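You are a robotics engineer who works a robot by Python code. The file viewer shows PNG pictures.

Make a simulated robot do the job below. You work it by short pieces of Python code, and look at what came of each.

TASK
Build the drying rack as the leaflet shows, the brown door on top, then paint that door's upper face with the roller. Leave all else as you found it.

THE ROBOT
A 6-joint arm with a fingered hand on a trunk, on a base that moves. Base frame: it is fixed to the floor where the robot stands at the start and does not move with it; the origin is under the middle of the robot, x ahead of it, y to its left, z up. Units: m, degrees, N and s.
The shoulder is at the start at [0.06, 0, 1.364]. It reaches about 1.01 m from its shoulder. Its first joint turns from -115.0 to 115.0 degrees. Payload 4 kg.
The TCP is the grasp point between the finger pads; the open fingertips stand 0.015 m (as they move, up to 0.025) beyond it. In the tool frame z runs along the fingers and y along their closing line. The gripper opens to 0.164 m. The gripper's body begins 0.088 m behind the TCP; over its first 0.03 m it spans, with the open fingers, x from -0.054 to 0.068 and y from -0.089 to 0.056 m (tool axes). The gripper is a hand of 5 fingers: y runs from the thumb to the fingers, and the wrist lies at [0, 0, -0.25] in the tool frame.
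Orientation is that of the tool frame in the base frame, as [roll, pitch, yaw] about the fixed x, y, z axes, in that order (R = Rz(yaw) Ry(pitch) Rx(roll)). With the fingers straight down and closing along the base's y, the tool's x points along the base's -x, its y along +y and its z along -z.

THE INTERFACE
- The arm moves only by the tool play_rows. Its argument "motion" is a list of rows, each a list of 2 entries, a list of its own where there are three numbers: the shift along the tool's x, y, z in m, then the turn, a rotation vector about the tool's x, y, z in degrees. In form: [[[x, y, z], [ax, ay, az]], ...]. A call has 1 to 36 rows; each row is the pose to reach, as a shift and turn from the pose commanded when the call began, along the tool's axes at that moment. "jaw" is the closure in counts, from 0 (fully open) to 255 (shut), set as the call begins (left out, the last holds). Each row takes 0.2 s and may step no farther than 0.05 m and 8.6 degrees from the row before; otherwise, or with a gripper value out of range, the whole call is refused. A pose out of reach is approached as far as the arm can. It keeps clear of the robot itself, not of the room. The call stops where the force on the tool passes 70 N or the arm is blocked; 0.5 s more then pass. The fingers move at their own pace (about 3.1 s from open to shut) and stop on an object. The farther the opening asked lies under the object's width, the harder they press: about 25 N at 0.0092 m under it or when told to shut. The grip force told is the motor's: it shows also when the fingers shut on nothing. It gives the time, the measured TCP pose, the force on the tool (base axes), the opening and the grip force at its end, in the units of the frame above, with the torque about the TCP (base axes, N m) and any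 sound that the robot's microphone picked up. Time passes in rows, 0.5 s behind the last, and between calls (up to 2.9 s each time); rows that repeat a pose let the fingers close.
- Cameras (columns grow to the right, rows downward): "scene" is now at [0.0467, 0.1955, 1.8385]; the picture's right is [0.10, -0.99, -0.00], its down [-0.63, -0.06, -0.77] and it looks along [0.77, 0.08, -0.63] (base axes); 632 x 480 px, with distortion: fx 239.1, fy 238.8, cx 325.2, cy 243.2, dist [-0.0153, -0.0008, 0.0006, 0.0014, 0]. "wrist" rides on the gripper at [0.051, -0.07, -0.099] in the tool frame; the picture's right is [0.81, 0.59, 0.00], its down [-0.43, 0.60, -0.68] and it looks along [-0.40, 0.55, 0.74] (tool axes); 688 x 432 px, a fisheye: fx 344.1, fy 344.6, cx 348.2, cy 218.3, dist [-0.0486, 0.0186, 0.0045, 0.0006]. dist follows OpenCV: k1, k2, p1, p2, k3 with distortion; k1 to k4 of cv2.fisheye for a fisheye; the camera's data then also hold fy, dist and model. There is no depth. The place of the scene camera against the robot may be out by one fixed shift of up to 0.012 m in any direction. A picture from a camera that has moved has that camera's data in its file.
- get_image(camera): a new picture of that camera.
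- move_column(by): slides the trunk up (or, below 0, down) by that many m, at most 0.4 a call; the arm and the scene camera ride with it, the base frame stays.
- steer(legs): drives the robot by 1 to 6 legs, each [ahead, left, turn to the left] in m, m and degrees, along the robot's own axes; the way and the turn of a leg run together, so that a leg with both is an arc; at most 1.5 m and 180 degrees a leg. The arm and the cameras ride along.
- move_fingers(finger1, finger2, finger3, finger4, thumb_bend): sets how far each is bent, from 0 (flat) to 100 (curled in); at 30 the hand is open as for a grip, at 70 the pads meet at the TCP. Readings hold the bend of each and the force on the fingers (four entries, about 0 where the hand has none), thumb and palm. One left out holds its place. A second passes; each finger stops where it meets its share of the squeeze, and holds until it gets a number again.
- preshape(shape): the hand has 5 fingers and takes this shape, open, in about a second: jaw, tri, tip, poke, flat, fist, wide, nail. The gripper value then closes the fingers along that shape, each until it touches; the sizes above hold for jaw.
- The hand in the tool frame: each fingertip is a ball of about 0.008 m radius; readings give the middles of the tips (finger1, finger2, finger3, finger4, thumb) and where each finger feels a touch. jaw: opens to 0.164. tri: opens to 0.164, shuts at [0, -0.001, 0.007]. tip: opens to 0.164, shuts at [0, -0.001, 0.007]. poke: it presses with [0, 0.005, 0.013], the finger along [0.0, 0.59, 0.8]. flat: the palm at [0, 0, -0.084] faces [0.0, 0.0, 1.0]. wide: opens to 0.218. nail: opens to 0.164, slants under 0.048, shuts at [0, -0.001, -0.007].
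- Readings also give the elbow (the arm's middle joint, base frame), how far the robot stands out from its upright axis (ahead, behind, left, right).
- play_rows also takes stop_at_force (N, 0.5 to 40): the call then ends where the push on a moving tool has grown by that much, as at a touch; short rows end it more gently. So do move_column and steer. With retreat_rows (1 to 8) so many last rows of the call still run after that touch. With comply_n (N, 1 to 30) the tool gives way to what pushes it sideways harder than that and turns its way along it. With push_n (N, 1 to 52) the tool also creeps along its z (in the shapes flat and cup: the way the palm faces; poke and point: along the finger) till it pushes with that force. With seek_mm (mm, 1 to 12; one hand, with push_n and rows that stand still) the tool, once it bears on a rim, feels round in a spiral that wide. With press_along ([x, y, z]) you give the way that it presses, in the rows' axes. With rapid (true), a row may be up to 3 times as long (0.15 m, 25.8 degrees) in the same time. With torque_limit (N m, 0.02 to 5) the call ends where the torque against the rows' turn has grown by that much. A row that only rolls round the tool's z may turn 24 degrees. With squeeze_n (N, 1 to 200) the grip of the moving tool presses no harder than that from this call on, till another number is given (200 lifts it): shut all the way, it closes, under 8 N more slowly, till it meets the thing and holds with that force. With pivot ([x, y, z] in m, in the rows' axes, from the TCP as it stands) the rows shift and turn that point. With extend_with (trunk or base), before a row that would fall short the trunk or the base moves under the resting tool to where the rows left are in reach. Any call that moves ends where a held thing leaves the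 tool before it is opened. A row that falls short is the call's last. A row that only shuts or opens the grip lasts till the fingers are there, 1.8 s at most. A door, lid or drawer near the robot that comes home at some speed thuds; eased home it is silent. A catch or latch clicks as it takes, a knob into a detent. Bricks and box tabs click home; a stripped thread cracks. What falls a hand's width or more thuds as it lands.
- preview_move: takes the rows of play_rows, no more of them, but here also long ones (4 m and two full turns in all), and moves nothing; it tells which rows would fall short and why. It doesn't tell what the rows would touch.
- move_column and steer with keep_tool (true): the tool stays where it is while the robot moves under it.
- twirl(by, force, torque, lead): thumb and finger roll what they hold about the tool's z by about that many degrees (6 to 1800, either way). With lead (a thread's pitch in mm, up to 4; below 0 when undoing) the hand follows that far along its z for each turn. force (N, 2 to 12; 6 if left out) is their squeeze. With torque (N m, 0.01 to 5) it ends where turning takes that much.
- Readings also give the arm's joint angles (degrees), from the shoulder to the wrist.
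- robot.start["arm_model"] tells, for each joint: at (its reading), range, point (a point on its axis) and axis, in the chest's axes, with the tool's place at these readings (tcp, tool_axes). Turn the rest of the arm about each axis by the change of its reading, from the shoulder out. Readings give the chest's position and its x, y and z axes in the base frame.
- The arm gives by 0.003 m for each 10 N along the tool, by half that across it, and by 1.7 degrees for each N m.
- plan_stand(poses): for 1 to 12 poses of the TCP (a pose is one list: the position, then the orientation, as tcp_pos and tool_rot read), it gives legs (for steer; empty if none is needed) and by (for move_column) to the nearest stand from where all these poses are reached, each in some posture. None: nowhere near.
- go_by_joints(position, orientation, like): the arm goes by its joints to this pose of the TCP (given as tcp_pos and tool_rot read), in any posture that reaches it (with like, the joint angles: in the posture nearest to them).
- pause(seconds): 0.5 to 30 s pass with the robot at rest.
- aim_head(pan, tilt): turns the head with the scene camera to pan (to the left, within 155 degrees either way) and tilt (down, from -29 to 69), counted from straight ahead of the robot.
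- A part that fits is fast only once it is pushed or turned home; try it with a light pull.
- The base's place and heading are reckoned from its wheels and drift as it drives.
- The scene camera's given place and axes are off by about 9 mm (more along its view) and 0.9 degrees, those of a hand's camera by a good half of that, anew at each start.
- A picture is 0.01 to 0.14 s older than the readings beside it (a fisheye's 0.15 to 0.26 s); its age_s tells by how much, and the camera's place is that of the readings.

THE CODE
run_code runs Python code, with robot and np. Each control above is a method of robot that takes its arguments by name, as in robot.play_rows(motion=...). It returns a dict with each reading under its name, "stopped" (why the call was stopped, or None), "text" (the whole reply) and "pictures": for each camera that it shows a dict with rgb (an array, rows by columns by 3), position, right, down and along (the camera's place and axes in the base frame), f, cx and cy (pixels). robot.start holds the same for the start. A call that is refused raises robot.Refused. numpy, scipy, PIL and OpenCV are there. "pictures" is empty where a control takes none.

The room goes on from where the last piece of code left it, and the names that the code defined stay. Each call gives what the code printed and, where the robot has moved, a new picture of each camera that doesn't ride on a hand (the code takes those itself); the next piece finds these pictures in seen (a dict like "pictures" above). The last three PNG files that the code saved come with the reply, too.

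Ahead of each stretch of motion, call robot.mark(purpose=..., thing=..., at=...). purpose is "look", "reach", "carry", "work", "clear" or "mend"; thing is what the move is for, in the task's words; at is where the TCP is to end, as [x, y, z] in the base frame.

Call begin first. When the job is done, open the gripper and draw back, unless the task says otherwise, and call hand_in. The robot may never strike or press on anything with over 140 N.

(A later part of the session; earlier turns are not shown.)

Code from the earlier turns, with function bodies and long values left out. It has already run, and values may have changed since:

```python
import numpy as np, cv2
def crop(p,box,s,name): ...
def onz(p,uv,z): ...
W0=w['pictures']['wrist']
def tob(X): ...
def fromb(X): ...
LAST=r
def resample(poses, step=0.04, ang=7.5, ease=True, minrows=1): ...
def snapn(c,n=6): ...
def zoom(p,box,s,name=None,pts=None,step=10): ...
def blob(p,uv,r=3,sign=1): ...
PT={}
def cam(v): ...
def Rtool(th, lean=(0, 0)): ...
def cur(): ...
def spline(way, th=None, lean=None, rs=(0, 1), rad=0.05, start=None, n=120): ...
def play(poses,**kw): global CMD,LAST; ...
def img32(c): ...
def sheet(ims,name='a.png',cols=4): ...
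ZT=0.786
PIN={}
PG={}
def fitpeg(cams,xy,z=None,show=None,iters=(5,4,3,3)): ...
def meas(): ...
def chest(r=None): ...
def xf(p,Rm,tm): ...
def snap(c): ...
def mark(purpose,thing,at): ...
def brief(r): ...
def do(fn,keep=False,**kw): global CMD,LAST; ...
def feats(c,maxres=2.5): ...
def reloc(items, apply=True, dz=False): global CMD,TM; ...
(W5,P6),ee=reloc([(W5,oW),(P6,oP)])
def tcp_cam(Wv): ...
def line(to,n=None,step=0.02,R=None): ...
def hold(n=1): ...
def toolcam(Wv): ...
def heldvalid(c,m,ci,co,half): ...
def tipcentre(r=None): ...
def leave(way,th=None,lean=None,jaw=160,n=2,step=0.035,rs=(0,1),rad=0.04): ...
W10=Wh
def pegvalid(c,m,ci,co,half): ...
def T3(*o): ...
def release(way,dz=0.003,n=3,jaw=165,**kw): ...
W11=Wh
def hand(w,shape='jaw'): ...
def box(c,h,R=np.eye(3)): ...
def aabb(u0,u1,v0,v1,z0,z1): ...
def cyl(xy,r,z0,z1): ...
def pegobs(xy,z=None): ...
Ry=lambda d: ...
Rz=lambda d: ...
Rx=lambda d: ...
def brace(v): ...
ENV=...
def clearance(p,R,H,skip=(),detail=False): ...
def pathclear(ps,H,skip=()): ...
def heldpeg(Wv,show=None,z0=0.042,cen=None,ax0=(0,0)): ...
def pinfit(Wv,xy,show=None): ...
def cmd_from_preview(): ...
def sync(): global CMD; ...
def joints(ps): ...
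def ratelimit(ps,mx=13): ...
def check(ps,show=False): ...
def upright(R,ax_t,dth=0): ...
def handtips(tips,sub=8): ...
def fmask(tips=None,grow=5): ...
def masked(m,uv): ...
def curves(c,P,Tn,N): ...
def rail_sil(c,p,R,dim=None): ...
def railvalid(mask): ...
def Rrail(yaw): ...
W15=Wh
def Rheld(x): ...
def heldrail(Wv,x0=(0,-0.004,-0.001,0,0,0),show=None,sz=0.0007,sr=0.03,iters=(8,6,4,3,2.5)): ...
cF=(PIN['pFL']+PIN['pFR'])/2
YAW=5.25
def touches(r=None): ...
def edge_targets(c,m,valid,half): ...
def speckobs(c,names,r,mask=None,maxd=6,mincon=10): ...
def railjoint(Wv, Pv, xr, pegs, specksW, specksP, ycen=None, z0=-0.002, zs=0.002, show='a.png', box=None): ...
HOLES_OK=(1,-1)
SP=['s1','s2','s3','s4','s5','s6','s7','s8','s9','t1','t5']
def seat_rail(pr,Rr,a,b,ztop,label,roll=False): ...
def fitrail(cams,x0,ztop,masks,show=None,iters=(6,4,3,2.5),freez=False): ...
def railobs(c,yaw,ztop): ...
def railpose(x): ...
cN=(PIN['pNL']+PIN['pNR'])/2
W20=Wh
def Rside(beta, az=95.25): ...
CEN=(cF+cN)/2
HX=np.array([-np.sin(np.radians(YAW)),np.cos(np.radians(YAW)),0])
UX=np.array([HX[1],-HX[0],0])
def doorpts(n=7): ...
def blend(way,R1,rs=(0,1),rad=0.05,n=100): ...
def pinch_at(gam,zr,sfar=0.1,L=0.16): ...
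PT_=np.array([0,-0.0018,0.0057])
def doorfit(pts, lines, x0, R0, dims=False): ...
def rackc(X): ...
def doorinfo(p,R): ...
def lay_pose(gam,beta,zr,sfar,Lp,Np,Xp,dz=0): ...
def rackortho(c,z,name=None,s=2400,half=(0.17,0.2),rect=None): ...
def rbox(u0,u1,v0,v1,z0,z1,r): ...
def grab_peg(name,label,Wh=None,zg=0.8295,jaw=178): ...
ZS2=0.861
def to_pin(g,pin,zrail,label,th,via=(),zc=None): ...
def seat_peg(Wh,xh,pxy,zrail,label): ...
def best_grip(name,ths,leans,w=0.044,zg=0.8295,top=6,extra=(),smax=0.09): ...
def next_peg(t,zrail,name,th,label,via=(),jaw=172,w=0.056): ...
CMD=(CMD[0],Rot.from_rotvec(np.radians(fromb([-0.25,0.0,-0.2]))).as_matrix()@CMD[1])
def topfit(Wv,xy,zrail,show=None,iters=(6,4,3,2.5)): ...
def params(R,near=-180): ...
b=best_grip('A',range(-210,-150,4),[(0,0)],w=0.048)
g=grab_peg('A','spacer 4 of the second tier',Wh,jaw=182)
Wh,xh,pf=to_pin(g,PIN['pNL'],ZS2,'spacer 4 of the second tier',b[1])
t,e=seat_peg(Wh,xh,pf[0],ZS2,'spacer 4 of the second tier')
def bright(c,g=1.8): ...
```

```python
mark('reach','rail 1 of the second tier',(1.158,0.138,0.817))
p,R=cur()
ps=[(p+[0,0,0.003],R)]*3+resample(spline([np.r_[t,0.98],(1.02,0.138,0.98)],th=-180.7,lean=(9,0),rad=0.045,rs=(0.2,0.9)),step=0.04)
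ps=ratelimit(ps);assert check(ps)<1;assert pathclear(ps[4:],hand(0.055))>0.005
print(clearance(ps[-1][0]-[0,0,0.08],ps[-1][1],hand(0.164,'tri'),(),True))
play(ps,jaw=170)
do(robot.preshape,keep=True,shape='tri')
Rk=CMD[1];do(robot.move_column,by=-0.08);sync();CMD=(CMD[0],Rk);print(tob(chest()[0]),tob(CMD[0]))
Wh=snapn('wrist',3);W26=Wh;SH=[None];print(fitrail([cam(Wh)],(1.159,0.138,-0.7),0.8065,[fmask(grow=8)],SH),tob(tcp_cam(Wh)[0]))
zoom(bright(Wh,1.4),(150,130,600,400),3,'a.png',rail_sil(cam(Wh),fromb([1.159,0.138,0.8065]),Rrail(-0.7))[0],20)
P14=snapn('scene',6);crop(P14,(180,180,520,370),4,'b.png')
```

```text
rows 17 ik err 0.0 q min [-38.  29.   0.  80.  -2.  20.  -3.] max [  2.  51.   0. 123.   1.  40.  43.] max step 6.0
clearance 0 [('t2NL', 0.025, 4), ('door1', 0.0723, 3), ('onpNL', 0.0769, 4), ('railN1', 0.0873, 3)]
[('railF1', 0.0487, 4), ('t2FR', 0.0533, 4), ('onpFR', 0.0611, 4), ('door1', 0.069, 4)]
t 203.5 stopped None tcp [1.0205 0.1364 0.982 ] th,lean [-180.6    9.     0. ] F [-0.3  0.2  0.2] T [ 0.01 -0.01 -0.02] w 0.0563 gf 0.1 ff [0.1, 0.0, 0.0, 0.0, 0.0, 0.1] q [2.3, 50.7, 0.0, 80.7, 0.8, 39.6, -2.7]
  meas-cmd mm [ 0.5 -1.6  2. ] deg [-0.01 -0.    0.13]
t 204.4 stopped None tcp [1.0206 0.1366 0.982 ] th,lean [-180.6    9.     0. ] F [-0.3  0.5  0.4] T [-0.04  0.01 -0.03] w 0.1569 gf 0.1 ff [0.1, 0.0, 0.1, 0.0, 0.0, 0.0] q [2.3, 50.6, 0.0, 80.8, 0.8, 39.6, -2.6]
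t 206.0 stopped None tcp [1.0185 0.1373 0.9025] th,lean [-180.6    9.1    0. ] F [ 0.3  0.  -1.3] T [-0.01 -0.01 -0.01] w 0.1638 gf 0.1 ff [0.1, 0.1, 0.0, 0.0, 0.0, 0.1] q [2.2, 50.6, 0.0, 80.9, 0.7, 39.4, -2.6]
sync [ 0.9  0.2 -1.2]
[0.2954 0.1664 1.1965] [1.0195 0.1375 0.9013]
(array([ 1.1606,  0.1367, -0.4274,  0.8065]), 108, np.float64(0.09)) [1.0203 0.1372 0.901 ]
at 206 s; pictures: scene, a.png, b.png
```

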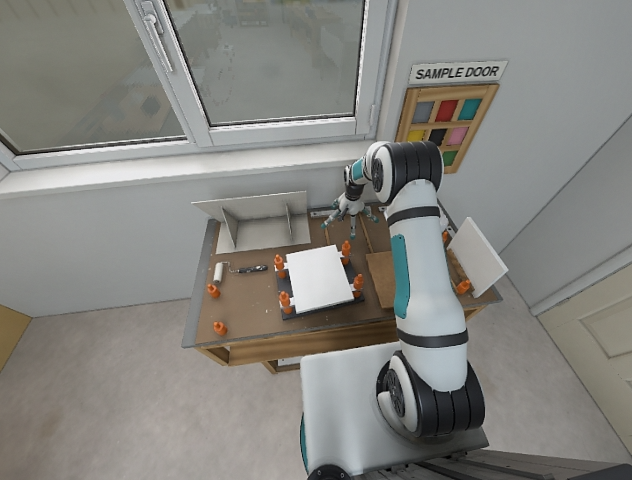

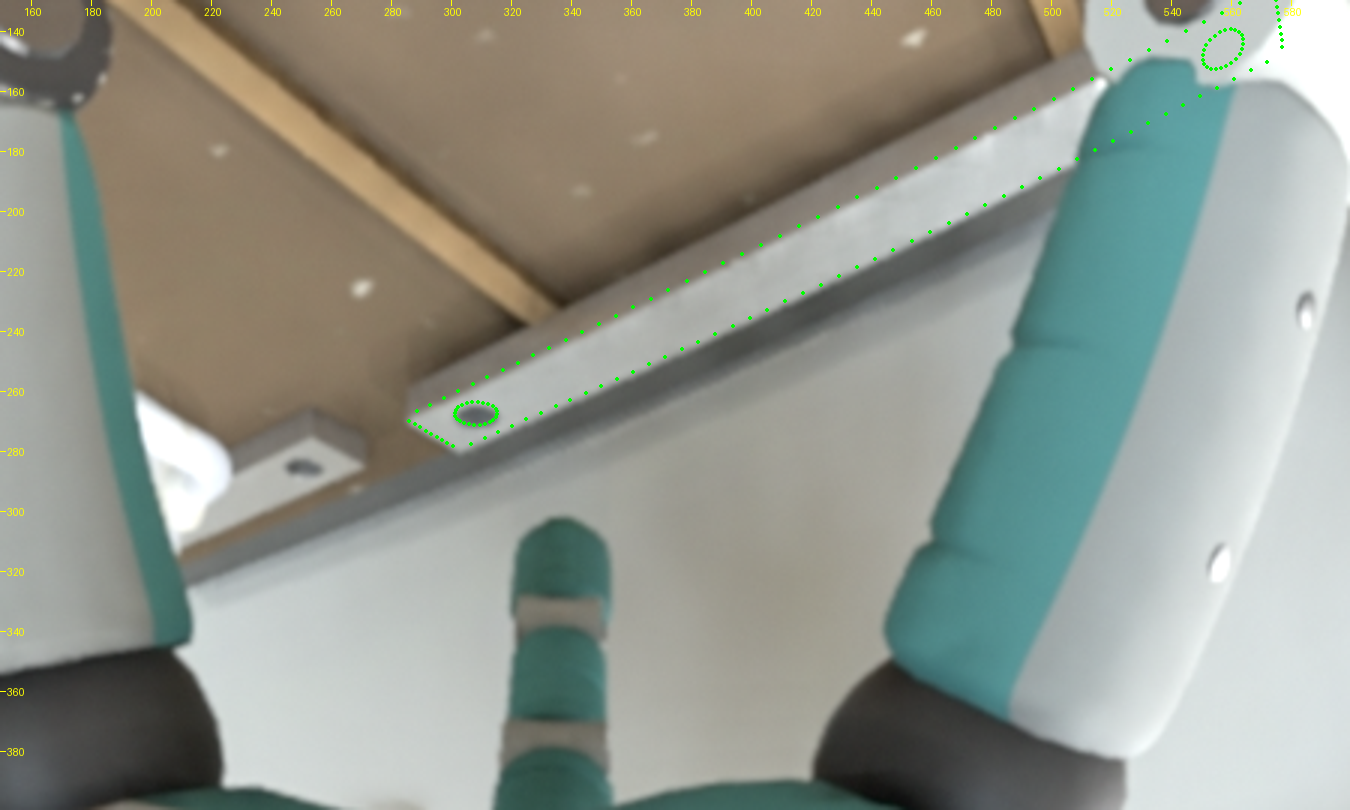

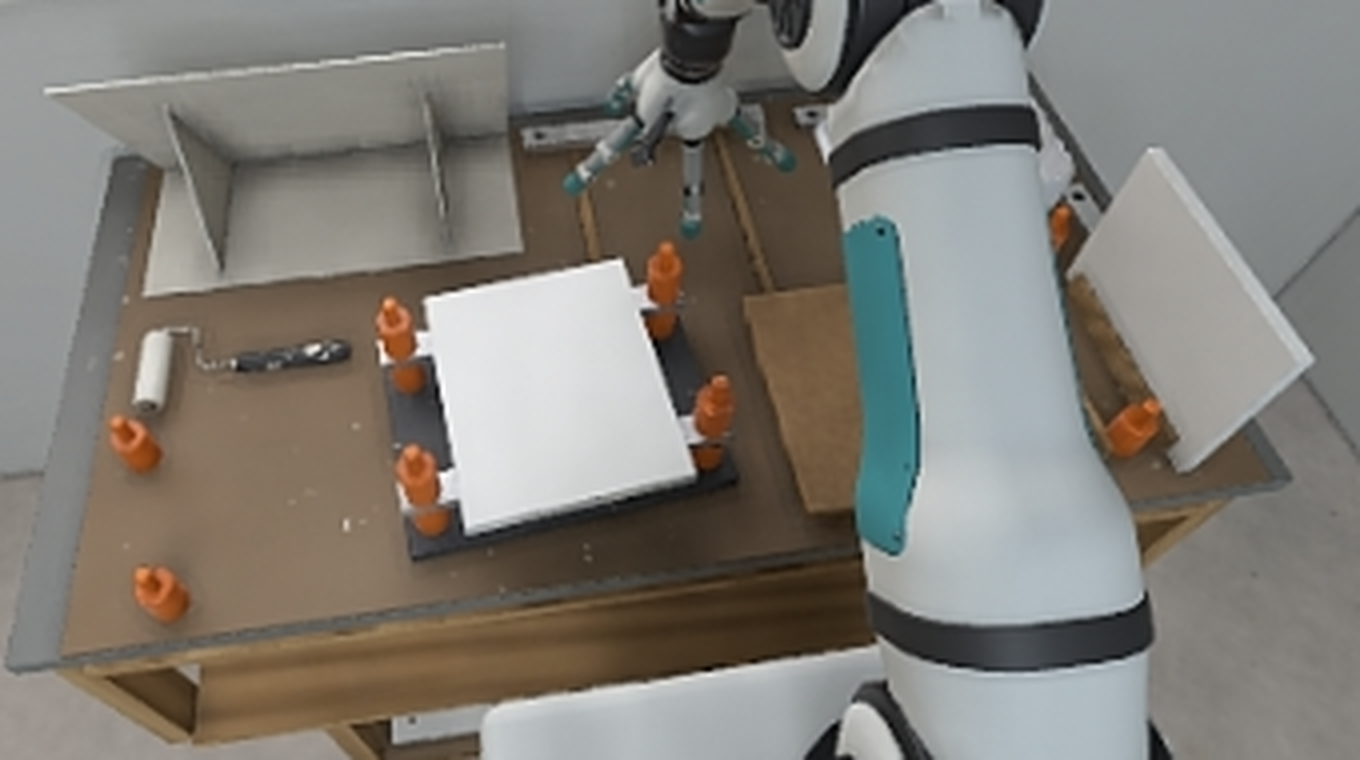

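```python
print('wall line',tob(onz(cam(W26),[(400,246.5),(300,290),(480,209),(215,324)],ZT)),'strip front',tob(onz(cam(W26),[(300,282),(215,316)],ZT)))
print('rail5 hole',tob(onz(cam(W26),[blob(W26,(250,285),7,-1)],0.80)),'batten',tob(onz(cam(W26),[(322,238),(336,232),(200,141),(214,136)],0.792)))
Rd=Rtool(-180.5,(16,0));tipoff=np.array([0,0.0245,0.0066]);gd=np.array([1.183,0.137,0.8165])-tob(Rd@tipoff)
ps=resample(spline([gd+[-0.012,0,0.05],gd+[0,0,0.022]],th=-180.5,lean=(16,0),rad=0.03),step=0.016);assert check(ps+[(fromb(gd),Rd)])<1
print(clearance(fromb(gd),Rd,hand(0.043,'tri'),(),True));pathclear(ps[-4:],hand(0.06,'tri'))
mark('reach','rail 1 of the second tier',gd)
play(ps,jaw=186)
Wh=snapn('wrist',2);pc,Rc_=tcp_cam(Wh);print(fitrail([cam(Wh)],(1.16,0.137,-0.5),0.8065,[fmask()]),tob(pc));print(tob(np.array(LAST['fingertips'])@Rc_.T+pc))
zoom(bright(Wh,1.3),(0,0,688,432),1.5,'a.png',None,40);
```

```text
wall line [[ 1.2172  0.085   0.786 ]
 [ 1.2157 -0.0551  0.786 ]
 [ 1.2184  0.1789  0.786 ]
 [ 1.214  -0.2361  0.786 ]] strip front [[ 1.2007 -0.0416  0.786 ]
 [ 1.1953 -0.2095  0.786 ]]
rail5 hole [[ 1.1513 -0.074   0.8   ]] batten [[1.1439 0.0374 0.792 ]
 [1.1453 0.0532 0.792 ]
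 [0.9934 0.0413 0.792 ]
 [0.9981 0.0527 0.792 ]]
rows 13 ik err 0.0 q min [ 2. 51.  0. 32.  1. 39. -2.] max [ 2. 84.  0. 80.  1. 48. -2.] max step 5.0
[('rail3', 0.0043, 4), ('wall', 0.0068, 1), ('bench', 0.0074, 4), ('sill', 0.0094, 8)]
clearance 3 [('wall', 0.005, 1), ('sill', 0.0093, 8), ('rail3', 0.0174, 4), ('bench', 0.0271, 4)]
t 209.5 stopped None tcp [1.1577 0.1369 0.8397] th,lean [-180.6   15.9    0.1] F [-0.3  1.4  0.4] T [-0.01  0.01 -0.01] w 0.0441 gf 0.2 ff [0.0, 0.1, 0.0, 0.0, 0.0, 0.0] q [1.9, 79.0, 0.0, 37.0, 1.1, 47.9, -2.3]
  meas-cmd mm [ 0.1 -0.3  1.6] deg [ 0.16  0.1  -0.08]
(array([ 1.1616,  0.1366, -0.4611,  0.8065]), 46, np.float64(0.14)) [1.1584 0.1366 0.8379]
[[1.1225 0.2484 0.8374]
 [1.1843 0.1552 0.838 ]
 [1.1824 0.1185 0.8375]
 [1.1182 0.0239 0.8375]
 [1.132  0.1367 0.823 ]]
at 210 s; pictures: scene, a.png
```

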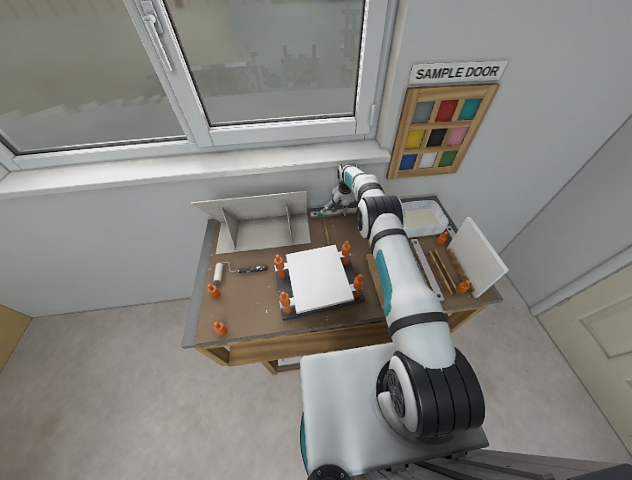

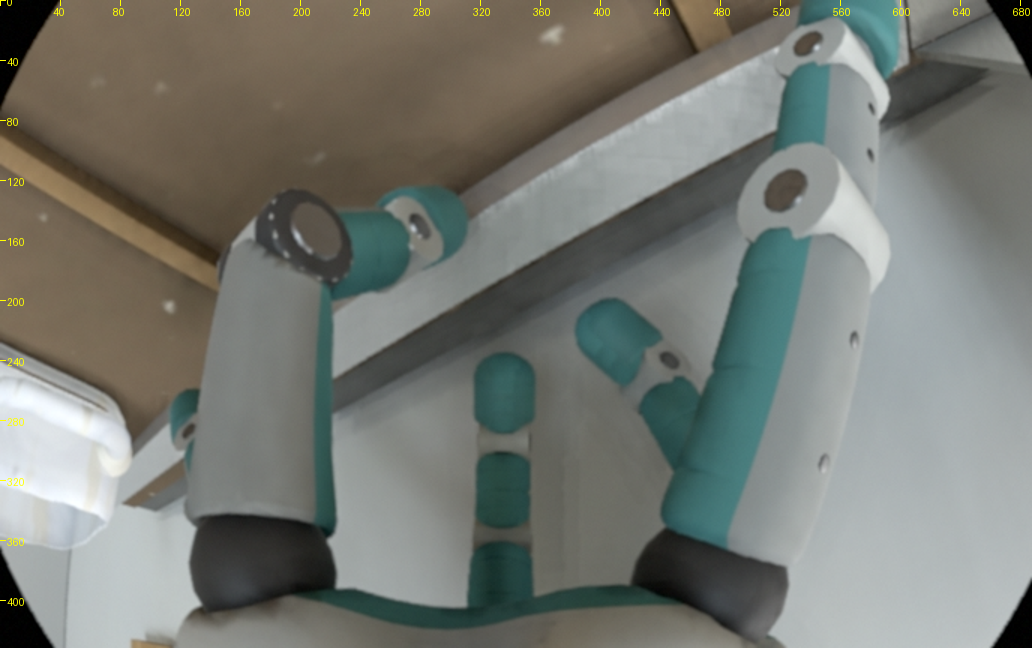

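```python
gd=gd+[0.001,0,0]
play([(fromb(gd+[0,0,dz]),Rd) for dz in (0.014,0.008,0.003,-0.001)],stop_at_force=4)
if LAST['stopped']: sync();CMD=(CMD[0],Rd)
tip0=tob(CMD[0]+Rd@tipoff);print(tip0)
ps=[]
for k in (0.02,0.06,0.13,0.22,0.32,0.42,0.52,0.62,0.72,0.82,0.91,0.97,1):
    ln=16-15*k;Rk=Rtool(-180.5,(ln,0));zz=min(tip0[2],0.8012+0.0555*np.sin(np.radians(ln)))
    ps.append((fromb([tip0[0]+(1.0785-tip0[0])*k,tip0[1],zz])-Rk@tipoff,Rk))
assert check(ps)<1
mark('work','rail 1 of the second tier',tob(ps[-1][0]))
play(ps)
Wh=snapn('wrist',2);pc,Rc_=tcp_cam(Wh);print(fitrail([cam(Wh)],(1.055,0.137,-0.5),0.8065,[fmask()],iters=(9,6,4,3)),tob(pc))
zoom(bright(Wh,1.3),(0,0,688,432),1.5,'a.png',None,40);
```

```text
t 210.9 stopped None tcp [1.1591 0.1346 0.8161] th,lean [-180.6   15.9    0.1] F [ 0.3  0.9 -0.3] T [-0.02  0.01 -0.02] w 0.0441 gf 0.0 ff [0.0, 0.1, 0.0, 0.0, 0.0, 0.0] q [1.9, 83.1, 0.0, 32.8, 1.1, 48.1, -2.3]
  meas-cmd mm [ 0.5 -2.6  1. ] deg [ 0.16  0.1  -0.08]
[1.184  0.137  0.8155]
rows 13 ik err 0.0 q min [ 2. 72.  0. 32.  0. 48. -2.] max [ 2. 83.  0. 54.  1. 53. -2.] max step 3.0
t 213.8 stopped None tcp [1.0547 0.1376 0.8091] th,lean [-180.7    1.1    0.3] F [-0.2  0.   0. ] T [ 0.02  0.03 -0.01] w 0.0441 gf 0.1 ff [0.0, 0.2, 0.1, 0.1, 0.1, 0.0] q [2.1, 71.4, 0.0, 55.3, 0.4, 52.1, -2.1]
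  meas-cmd mm [0.8 0.4 0.8] deg [ 0.29 -0.1  -0.16]
(array([1.0532, 0.197 , 3.0424, 0.8065]), 20, np.float64(1.01)) [1.055  0.1364 0.808 ]
at 214 s; pictures: scene, a.png
```

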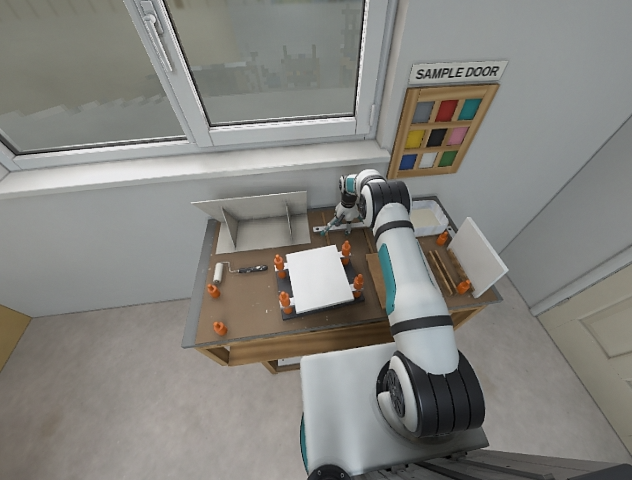

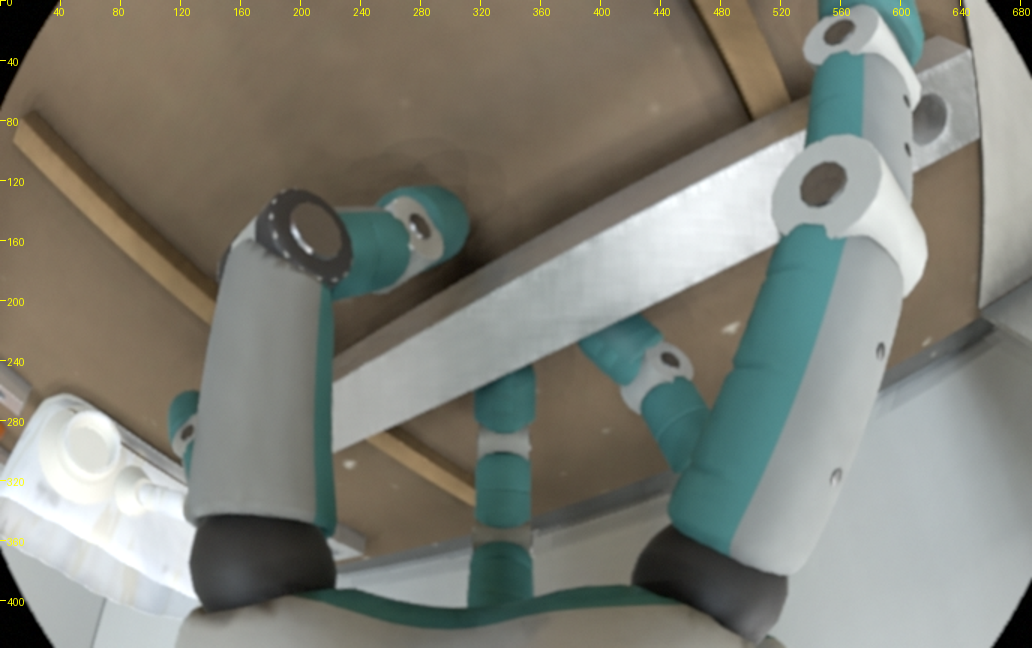

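```python
import inspect
print(list(ENV.keys()))
print(cur(), meas())
```

```text
['bench', 'wall', 'sill', 'window', 'wallR', 'leaf', 'leafbase', 'br1', 'br2', 'tray', 'trayhandle', 'spout', 'brown', 'white2', 'rail3', 'rail5', 'roller', 'C', 'D', 'onpFL', 'onpFR', 'onpNR', 'onpNL', 'railF1', 'railN1', 'door1', 'H', 'I', 'slat1', 'slat2', 'slat3', 'slat4', 'rail4', 't2FR', 't2NR', 'handle', 't2FL', 't2NL']
(array([ 1.0308, -0.2586,  0.8083]), array([[ 0.3746,  0.927 ,  0.0162],
       [ 0.9272, -0.3746, -0.0064],
       [ 0.0002,  0.0175, -0.9998]])) (array([ 1.0318, -0.2586,  0.8091]), array([[ 0.3771,  0.9259,  0.0198],
       [ 0.9261, -0.3772, -0.0024],
       [ 0.0052,  0.0192, -0.9998]]))
at 214 s; pictures: none, as the robot has not moved
```

```python
print(PT_, HOLES_OK, SP, {k:np.round(tob(v),4) for k,v in PT.items()})
print(PG,PIN,cF,cN,CEN,HX,UX)
```

```text
[ 0.     -0.0018  0.0057] (1, -1) ['s1', 's2', 's3', 's4', 's5', 's6', 's7', 's8', 's9', 't1', 't5'] {'s1': array([0.7846, 0.1628, 0.8032]), 's2': array([0.7957, 0.2052, 0.8033]), 's3': array([0.7508, 0.2929, 0.8033]), 's4': array([0.8115, 0.2814, 0.8031]), 's5': array([0.7616, 0.3601, 0.8031]), 's6': array([0.8516, 0.3861, 0.8034]), 's7': array([0.8108, 0.4166, 0.8031]), 's8': array([0.7714, 0.4519, 0.8031]), 's9': array([0.6841, 0.2598, 0.8033]), 't1': array([0.7961, 0.128 , 0.7856]), 't2': array([0.6514, 0.2871, 0.7856]), 't3': array([0.7376, 0.5523, 0.7856]), 't4': array([0.7451, 0.5409, 0.7856]), 't5': array([0.9284, 0.7407, 0.7855]), 'pNR': array([0.7181, 0.1658, 0.8131]), 'pFR': array([0.8679, 0.1803, 0.8124]), 'pFL': array([0.8423, 0.4367, 0.8151]), 'h1L': array([0.9688, 0.2677, 0.8062]), 'dFL': array([0.8798, 0.0897, 0.8179]), 'dNL': array([0.6403, 0.0917, 0.8177]), 'gB': array([0.8042, 0.5113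, 0.859 ]), 'gC': array([0.6588, 0.6549, 0.8567]), 'gD': array([0.8042, 0.6963, 0.8587]), 'gE': array([1.0701, 0.2621, 0.8569]), 'rh': array([0.8938, 0.5344, 0.8031]), 'h1R': array([0.966 , 0.0091, 0.8068])}
{'E2': array([1.0585, 0.1755]), 'E3': array([1.0404, 0.0871]), 'E4': array([ 1.0628, -0.0155]), 'A': array([0.6739, 0.5136]), 'G': array([ 0.9161, -0.0643]), 'B': array([0.8028, 0.5123]), 'E1': array([1.0735, 0.2615]), 'F': array([0.9623, 0.3885]), 'C': array([0.6588, 0.6549]), 'D': array([0.8042, 0.6963]), 'H': array([ 0.678, -0.238]), 'I': array([ 0.9088, -0.269 ])} {'pFL': array([0.8423, 0.437 ]), 'pFR': array([0.866, 0.18 ]), 'pNR': array([0.7166, 0.1648]), 'pNL': array([0.693 , 0.4245])} [0.8541 0.3085] [0.7048 0.2946] [0.7795 0.3016] [-0.0915  0.9958  0.    ] [0.9958 0.0915 0.    ]
at 214 s; pictures: none, as the robot has not moved
```

```python
Wv=snapn('wrist',3);Pv=snapn('scene',3)
zoom(Wv,(0,0,688,432),1.5,'a.png',step=40);zoom(Pv,(120,100,560,400),2.5,'b.png',step=20)
print(LAST['text'])
```

```text
t: 213.8
tcp_pos: [1.03, -0.2614, 0.8091]
tool_rot: [178.9, -0.3, 67.9]
force: [-0.2, 0.1, 0.0]
ft_torque: [0.03, 0.02, -0.01]
grip_width: 0.0441
grip_force: 0.1
shape: tri
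bend: [0.0, 59.0, 59.0, 0.0, 59.0]
finger forces: [0.0, 0.2, 0.1, 0.1, 0.1, 0.0]
fingertips: [[0.1122, -0.0358, -0.0114], [0.0188, 0.0247, 0.0071], [-0.0178, 0.0251, 0.0071], [-0.1131, -0.0376, -0.0109], [-0.0003, -0.0295, 0.0072]]
joint angles: [2.1, 71.4, 0.0, 55.3, 0.4, 52.1, -2.1]
elbow: [0.7044, -0.1188, 1.2695]
joints allow a turn about the tool's z of: [170.0, -170.0]
trunk travel left (down, up): [-0.723, 0.267]
robot x, y, heading: [0.334, 0.0465, -22.0]
stands out: [0.824, 0.351, 0.314, 0.308]
chest position: [0.3346, 0.0434, 1.1945]
chest axes: [[0.9282, -0.3721, -0.0025], [0.3721, 0.9282, -0.0007], [0.0026, -0.0002, 1.0]]
head pan, tilt: [-8.0, 52.0]
at 214 s; pictures: a.png, b.png
```

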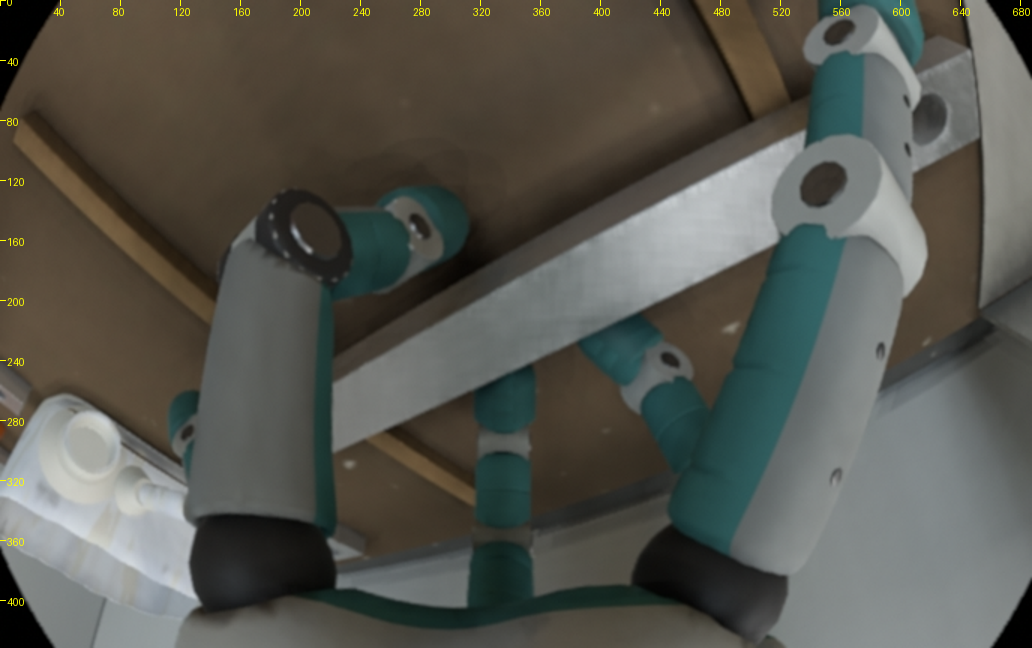

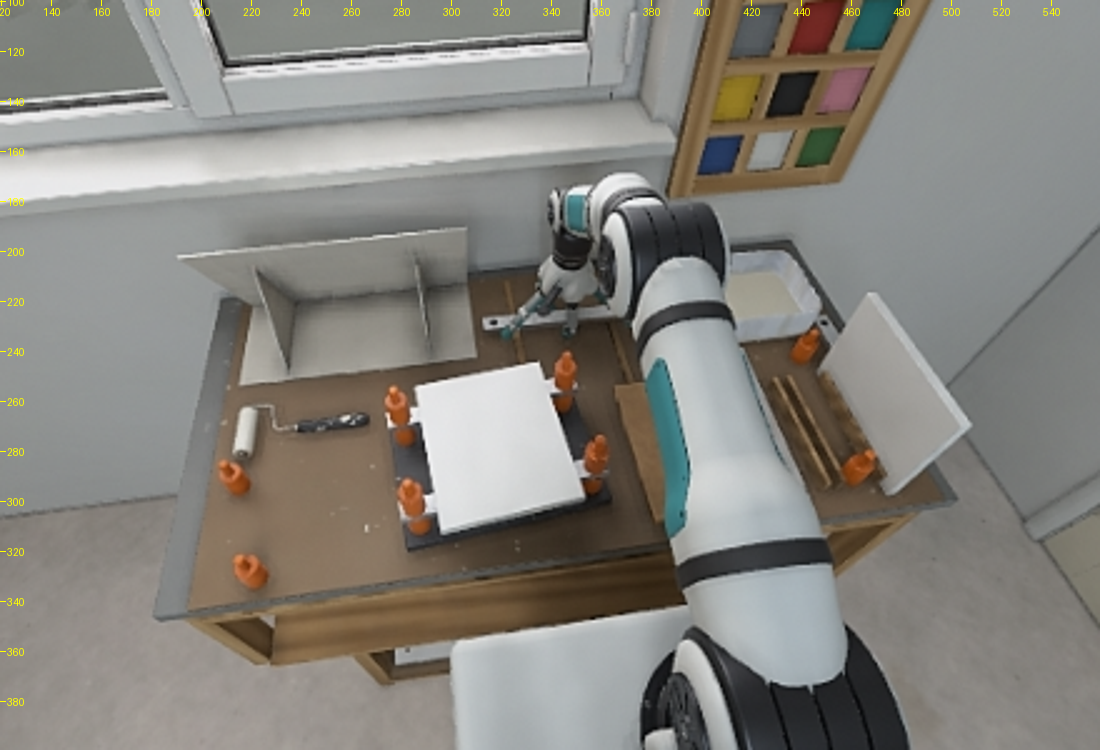

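```python
SH=[];xr=heldrail(Wv,x0=(0,0.003,-0.001,0,0,0),show=SH,sz=0.002);sheet(SH,cols=1)
print(tob(tcp_cam(Wv)[0]),tob(CMD[0]),tob(meas()[0]))
print(fitrail([cam(Wv)],(1.057,0.137,0),0.8062,[fmask(grow=7)]))
```

```text
held rail [-8.8247  6.2561  4.1321] rot [ 0.2001 -0.1981  0.5789] 39 0.06
Traceback (most recent call last):
  File "code102", line 2, in <module>
    SH=[];xr=heldrail(Wv,x0=(0,0.003,-0.001,0,0,0),show=SH,sz=0.002);sheet(SH,cols=1)
                                                                     ~~~~~^^^^^^^^^^^
  File "code22", line 56, in sheet
    ims=[i for i in ims if i is not None];rows=-(-len(ims)//cols);w_=max(i.width for i in ims);h_=max(i.height for i in ims)
                                                                     ~~~^^^^^^^^^^^^^^^^^^^^^^
ValueError: max() iterable argument is empty
at 214 s; pictures: none, as the robot has not moved
```

```python
SH=[None];xr=heldrail(Wv,x0=(0,0.003,0.001,0,0,0),show=SH,sz=0.002)
print(tob(tcp_cam(Wv)[0]),tob(CMD[0]),tob(meas()[0]))
x3=fitrail([cam(Wv)],(1.057,0.137,0),0.8062,[fmask(grow=7)],show=SH);print(x3)
tc=toolcam(Wv)
zoom(Wv,(0,0,688,432),1.5,'a.png',pts=np.r_[rail_sil(tc,xr[:3],Rheld(xr))[0]],step=40)
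```

```text
held rail [-64.5561   3.8556   1.359 ] rot [ 2.0747 -0.2552  0.627 ] 40 0.07
[1.055  0.1364 0.808 ] [1.0539 0.1372 0.8083] [1.0547 0.1376 0.8091]
(array([ 1.0613,  0.225 , -1.118 ,  0.8062]), 40, np.float64(0.04))
at 214 s; pictures: a.png
```

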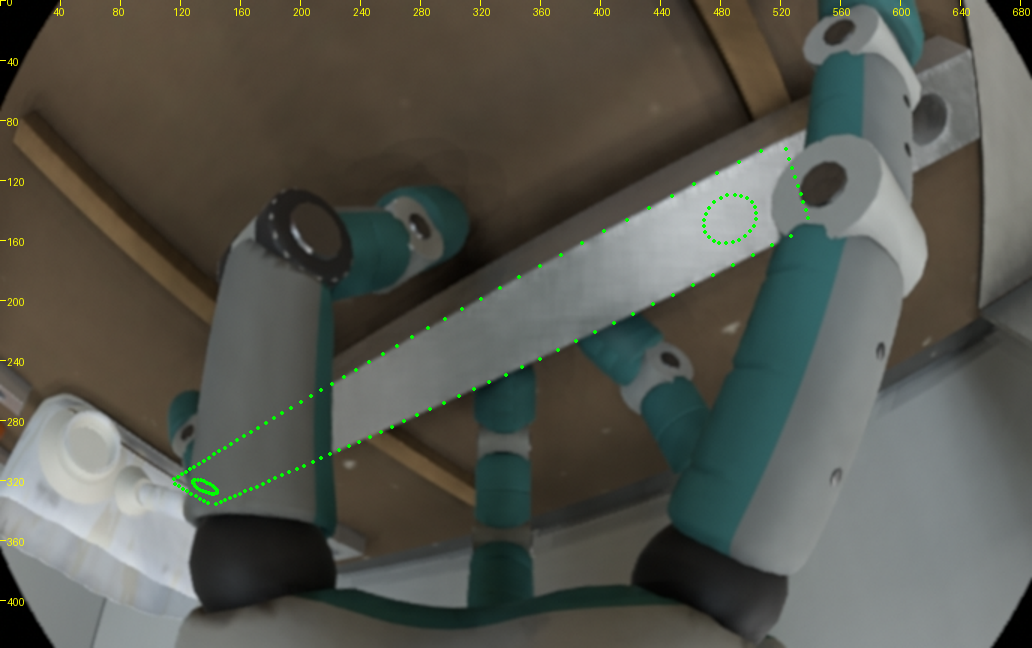

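```python
print(tob(onz(cam(Wv),[(619.5,78.5)],0.8062)))
g=tob(CMD[0])+[0.002,0,-0.002]
mark('reach','rail',g)
R_=CMD[1]
play([(fromb(g),R_)])
play(hold(1),jaw=255)
play(hold(2))
print(LAST['text'])
Wv=snapn('wrist',3)
zoom(Wv,(0,0,688,432),1.5,'a.png',step=40)
```

```text
[[1.0623 0.2674 0.8062]]
t 214.3 stopped None tcp [1.057  0.1362 0.8062] th,lean [-180.6    1.     0.2] F [-0.4  0.5  0.1] T [-0.03 -0.02 -0.02] w 0.0441 gf 0.0 ff [0.0, 0.1, 0.0, 0.1, 0.0, 0.0] q [2.0, 72.2, 0.0, 54.1, 0.4, 52.6, -2.0]
  meas-cmd mm [ 1.1 -1.  -0.1] deg [ 0.19 -0.   -0.06]
t 215.8 stopped None tcp [1.057  0.1363 0.8061] th,lean [-180.6    1.     0.2] F [-0.9 -0.4 -0.2] T [ 0.   -0.01  0.  ] w 0.0292 gf 25.2 ff [0.0, 11.6, 11.7, 0.0, 23.3, 0.0] q [2.0, 72.1, 0.0, 54.2, 0.4, 52.5, -2.0]
  > mean force: [0.07, 0.05, 0.12]
  > touch: [-, [0.0097, 0.0115, 0.0045], [-0.0108, 0.0116, 0.0047], -, [0.0001, -0.0163, 0.0063]]
  meas-cmd mm [ 1.1 -0.9 -0.2] deg [ 0.19 -0.   -0.06]
t 216.7 stopped None tcp [1.0555 0.1371 0.8079] th,lean [-180.5    1.     0.2] F [-0.3  0.8  1.1] T [-0.02  0.1   0.04] w 0.0292 gf 24.7 ff [1.5, 12.8, 12.9, 1.4, 25.8, 0.0] q [2.0, 72.1, 0.0, 54.1, 0.3, 52.7, -2.0]
  > mean force: [-0.34, 0.0, 0.58]
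  > touch: [[0.0919, -0.03, 0.0103], [0.0101, 0.0119, 0.005], [-0.0096, 0.0117, 0.0052], [-0.0929, -0.0302, 0.0098], [0.0003, -0.0164, 0.0057]]
  meas-cmd mm [-0.3 -0.1  1.6] deg [ 0.19 -0.    0.04]
t: 216.7
tcp_pos: [1.0306, -0.2621, 0.8079]
tool_rot: [179.0, -0.2, 68.1]
force: [0.0, 0.9, 1.1]
mean force: [-0.34, 0.0, 0.58]
ft_torque: [0.02, 0.1, 0.04]
grip_width: 0.0292
grip_force: 24.7
shape: tri
bend: [25.0, 65.0, 65.0, 24.0, 63.0]
finger forces: [1.5, 12.8, 12.9, 1.4, 25.8, 0.0]
fingertips: [[0.0919, -0.0302, 0.0038], [0.01, 0.0168, 0.0052], [-0.0105, 0.0167, 0.0045], [-0.0933, -0.0301, 0.003], [0.0005, -0.0216, 0.0064]]
touch: [[0.0919, -0.03, 0.0103], [0.0101, 0.0119, 0.005], [-0.0096, 0.0117, 0.0052], [-0.0929, -0.0302, 0.0098], [0.0003, -0.0164, 0.0057]]
joint angles: [2.0, 72.1, 0.0, 54.1, 0.3, 52.7, -2.0]
elbow: [0.7046, -0.122, 1.2652]
joints allow a turn about the tool's z of: [170.0, -170.0]
trunk travel left (down, up): [-0.723, 0.267]
robot x, y, heading: [0.334, 0.0465, -22.0]
stands out: [0.821, 0.351, 0.314, 0.308]
chest position: [0.3343, 0.0435, 1.1946]
chest axes: [[0.9282, -0.3721, -0.0023], [0.3721, 0.9282, -0.0008], [0.0024, -0.0001, 1.0]]
head pan, tilt: [-8.0, 52.0]
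at 217 s; pictures: scene, a.png
```

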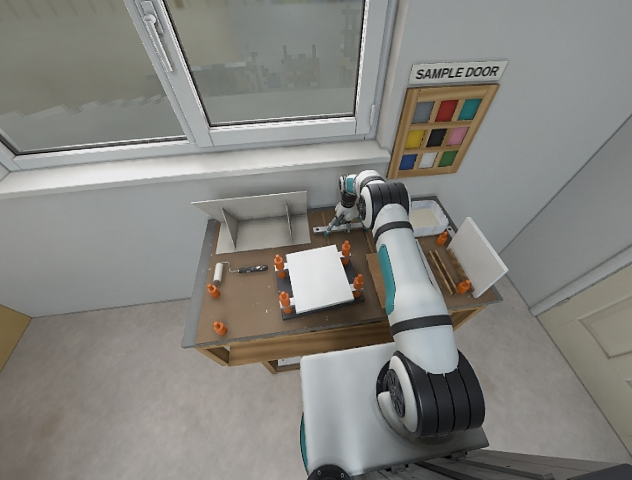

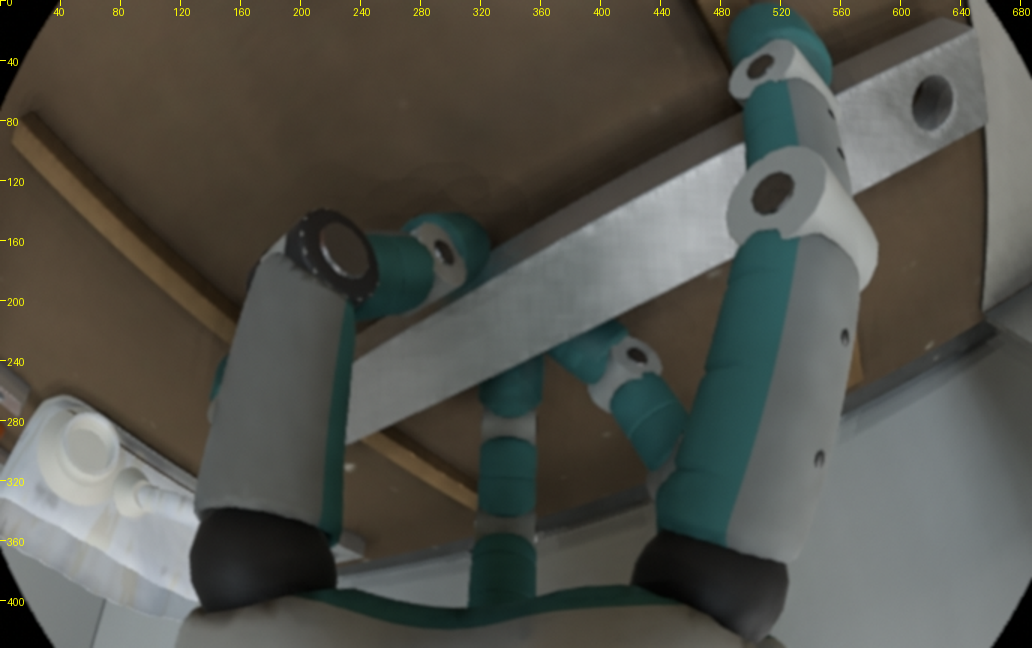

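```python
ENV.pop('rail3',None)
def railpts(y=-0.003,z=0.006): return np.array([[x,y+dy,z,0.0075,9] for x in np.linspace(-0.143,0.143,15) for dy in (-0.007,0.007)])
def trihand(w): 
    H=hand(w,'tri');return H
HR=np.r_[hand(0.029,'tri'),railpts()]
tgt=np.r_[cF+[0.003,0],0.967]
p0=tob(CMD[0])
ps=resample(spline([p0+[-0.004,-0.003,0.06],[0.97,0.16,0.965],[0.90,0.27,0.985],np.r_[tgt[:2],0.985],tgt],th=-180+YAW,lean=(0,0),rs=(0.3,0.9),rad=0.05),step=0.04)
ps=ratelimit(ps);print(check(ps));pathclear(ps[2:],HR,('bench','br1','br2'))
for p,R in ps: print(tob(p).round(3),clearance(p,R,HR,('bench','br1','br2'),True)[:2])
```

```text
rows 11 ik err 0.0 q min [-16.  29.   0.  53.   0.  44.  -2.] max [  2.  73.   0. 105.   0.  54.  10.] max step 8.0
1.608753056577981e-11
clearance 8 [('t2FR', 0.0196, 9), ('t2FL', 0.0197, 9), ('door1', 0.0762, 1), ('onpFR', 0.0785, 9)]
[1.054 0.136 0.828] [('leafbase', 0.0328, 9), ('trayhandle', 0.0427, 9)]
[1.044 0.137 0.866] [('trayhandle', 0.0509, 9), ('spout', 0.0524, 9)]
[1.024 0.143 0.899] [('spout', 0.0711, 9), ('trayhandle', 0.0761, 9)]
[1.    0.151 0.929] [('t2FR', 0.0723, 4), ('door1', 0.0781, 0)]
[0.974 0.165 0.955] [('t2FR', 0.064, 4), ('door1', 0.0843, 9)]
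[0.95  0.192 0.97 ] [('t2FR', 0.0543, 4), ('leaf', 0.0807, 1)]
[0.929 0.225 0.977] [('t2FR', 0.0536, 9), ('leaf', 0.0688, 1)]
[0.907 0.257 0.982] [('t2FR', 0.0448, 9), ('t2FL', 0.0589, 9)]
[0.881 0.287 0.985] [('t2FR', 0.0382, 9), ('t2FL', 0.0389, 9)]
[0.86  0.306 0.98 ] [('t2FR', 0.0321, 9), ('t2FL', 0.0323, 9)]
[0.857 0.308 0.967] [('t2FR', 0.0196, 9), ('t2FL', 0.0197, 9)]
at 217 s; pictures: none, as the robot has not moved
```

```python
mark('carry','rail',np.r_[cF,0.922])
play(ps)
Wv=snapn('wrist',4);Pv=snapn('scene',6)
print(LAST['fingertips'],touches())
SH=[None];xr=heldrail(Wv,x0=(0,-0.0025,0.0,0,0,0),show=SH,sz=0.0015)
zoom(Wv,(0,0,688,432),1.5,'b.png',pts=rail_sil(toolcam(Wv),xr[:3],Rheld(xr))[0],step=40)
pegsF=[np.r_[PIN['pFL'],0.861],np.r_[PIN['pFR'],0.861]]
xj,pr,Rr,pt,Rt=railjoint(Wv,Pv,xr,pegsF,[],['t1','t2','t3','t5'],ycen=-0.0023,z0=xr[2])
```

```text
t 219.4 stopped None tcp [0.8572 0.3081 0.967 ] th,lean [-174.7   -0.3   -0.1] F [ 0.4 -0.1 -1.2] T [-0.02 -0.01  0.  ] w 0.0291 gf 24.8 ff [0.0, 13.5, 14.0, 0.0, 27.5, 0.0] q [-16.2, 30.3, 0.0, 105.3, -0.1, 44.4, 10.6]
  > touch: [-, [0.0112, 0.0104, 0.0051], [-0.0104, 0.0112, 0.0049], -, [0.0004, -0.0168, 0.0047]]
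  meas-cmd mm [ 0.1 -0.4  0. ] deg [-0.13  0.29  0.09]
[[0.0881, -0.0292, 0.005], [0.011, 0.0158, 0.0048], [-0.0112, 0.0158, 0.005], [-0.0881, -0.029, 0.0055], [0.0005, -0.0216, 0.0064]] [None, [0.0112, 0.0104, 0.0051], [-0.0104, 0.0112, 0.0049], None, [0.0004, -0.0168, 0.0047]]
held rail [-1.6867 -2.0471 -3.2768] rot [ 2.1788  0.2687 -0.5631] 56 0.16
rail in tool [-1.1489 -1.7204 -2.7267] [ 1.6044  0.1561 -0.4824] | wrist err [-0.0716  0.7298 -4.9535] [ 0.1033  0.0099 -0.0541] | head err [-0.5715 -0.2421 -1.2065] [ 0.0534  0.1644 -0.0791]
n [56, 71, 7, 36, 0, 37] specks [] 3 holes [(1, [-0.02, -0.06]), (-1, [0.09, 0.03])] cost 20.5
holes at [0.843  0.4366 0.9637] [0.869  0.1779 0.963 ] tcp [0.8576 0.3086 0.9606] cmd [0.8571 0.3085 0.967 ]
at 219 s; pictures: scene, b.png, a.png
```

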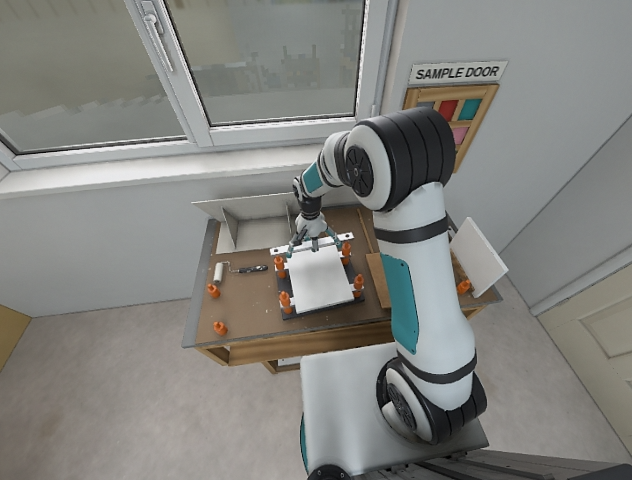

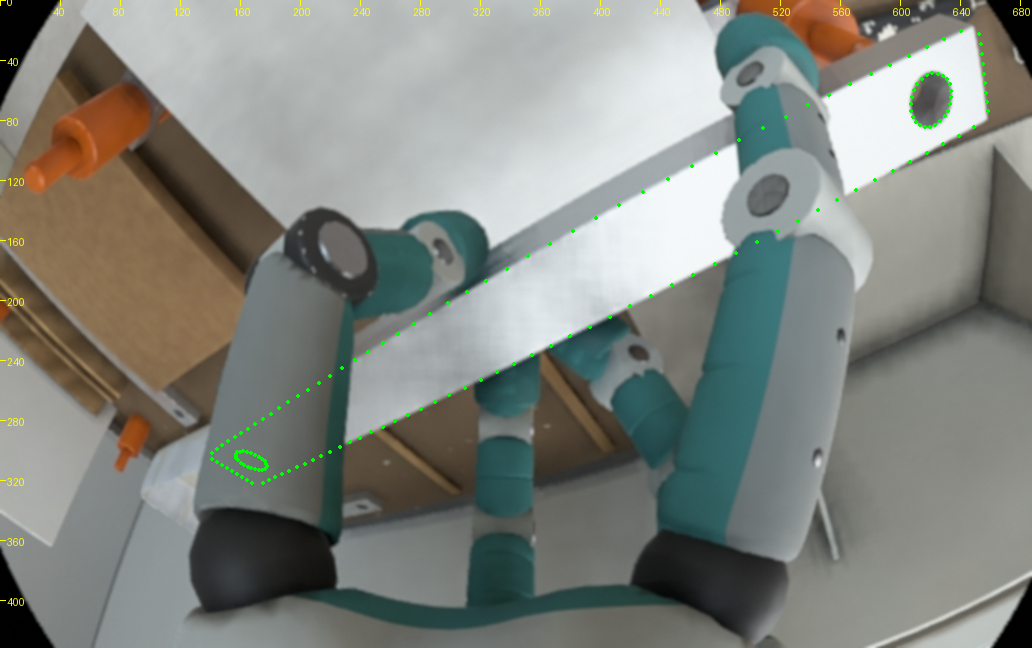

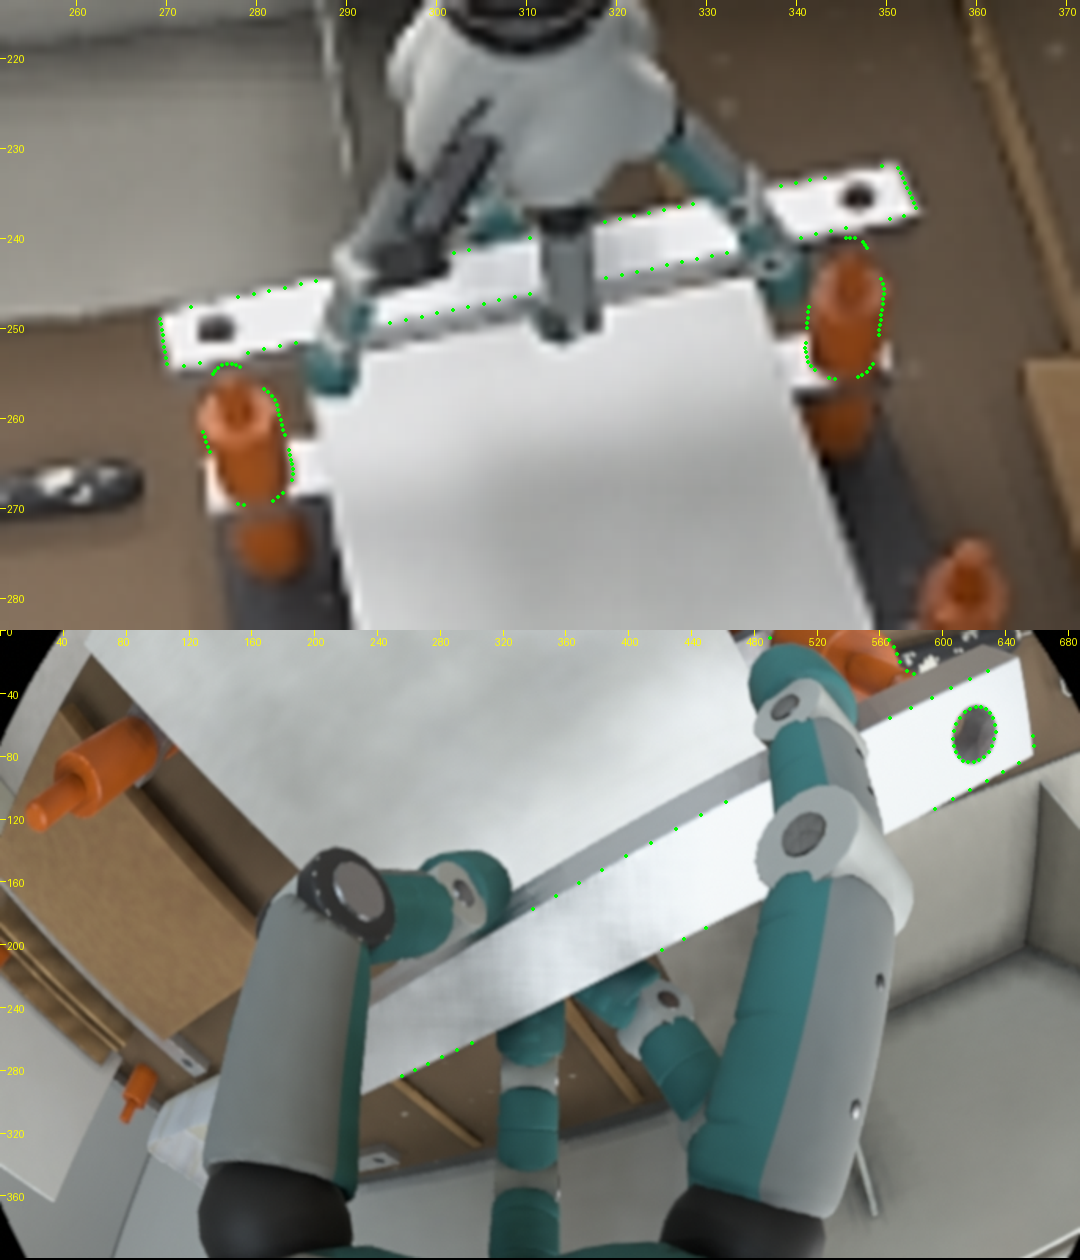

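```python
pegs4=[np.r_[PIN[k],0.861] for k in ('pFL','pFR','pNR','pNL')]
xj,pr,Rr,pt,Rt=railjoint(Wv,Pv,xr,pegs4,[],['t1','t2','t3','t5'],ycen=-0.0025,z0=-0.0028,zs=0.001)
print(PIN['pFL'],PIN['pFR'])
for k in PIN: print(k,PIN[k],fitpeg([cam(Pv)],PIN[k],z=0.861))
```

```text
rail in tool [-0.135  -1.0684 -1.6756] [ 0.7215  0.0278 -0.352 ] | wrist err [-1.5122 -0.2234 -2.1856] [-0.0718  0.0307 -0.0546] | head err [-1.7639  0.1599  0.4366] [ 0.0325  0.1525 -0.1006]
n [56, 70, 6, 36, 0, 37, 69, 44, 0, 32] specks [] 3 holes [(1, [0.04, -0.05]), (-1, [0.16, -0.09])] cost 28.3
holes at [0.8424 0.4364 0.9649] [0.8677 0.1777 0.9656] tcp [0.8561 0.3073 0.9635] cmd [0.8571 0.3085 0.967 ]
[0.8423 0.437 ] [0.866 0.18 ]
pFL [0.8423 0.437 ] (array([0.8501, 0.4378]), np.int64(23), np.float64(0.2))
pFR [0.866 0.18 ] (array([0.8729, 0.1779]), np.int64(27), np.float64(0.17))
pNR [0.7166 0.1648] (array([0.7224, 0.1653]), np.int64(36), np.float64(0.18))
pNL [0.693  0.4245] (array([0.6935, 0.4237]), np.int64(26), np.float64(0.15))
at 219 s; pictures: a.png
```

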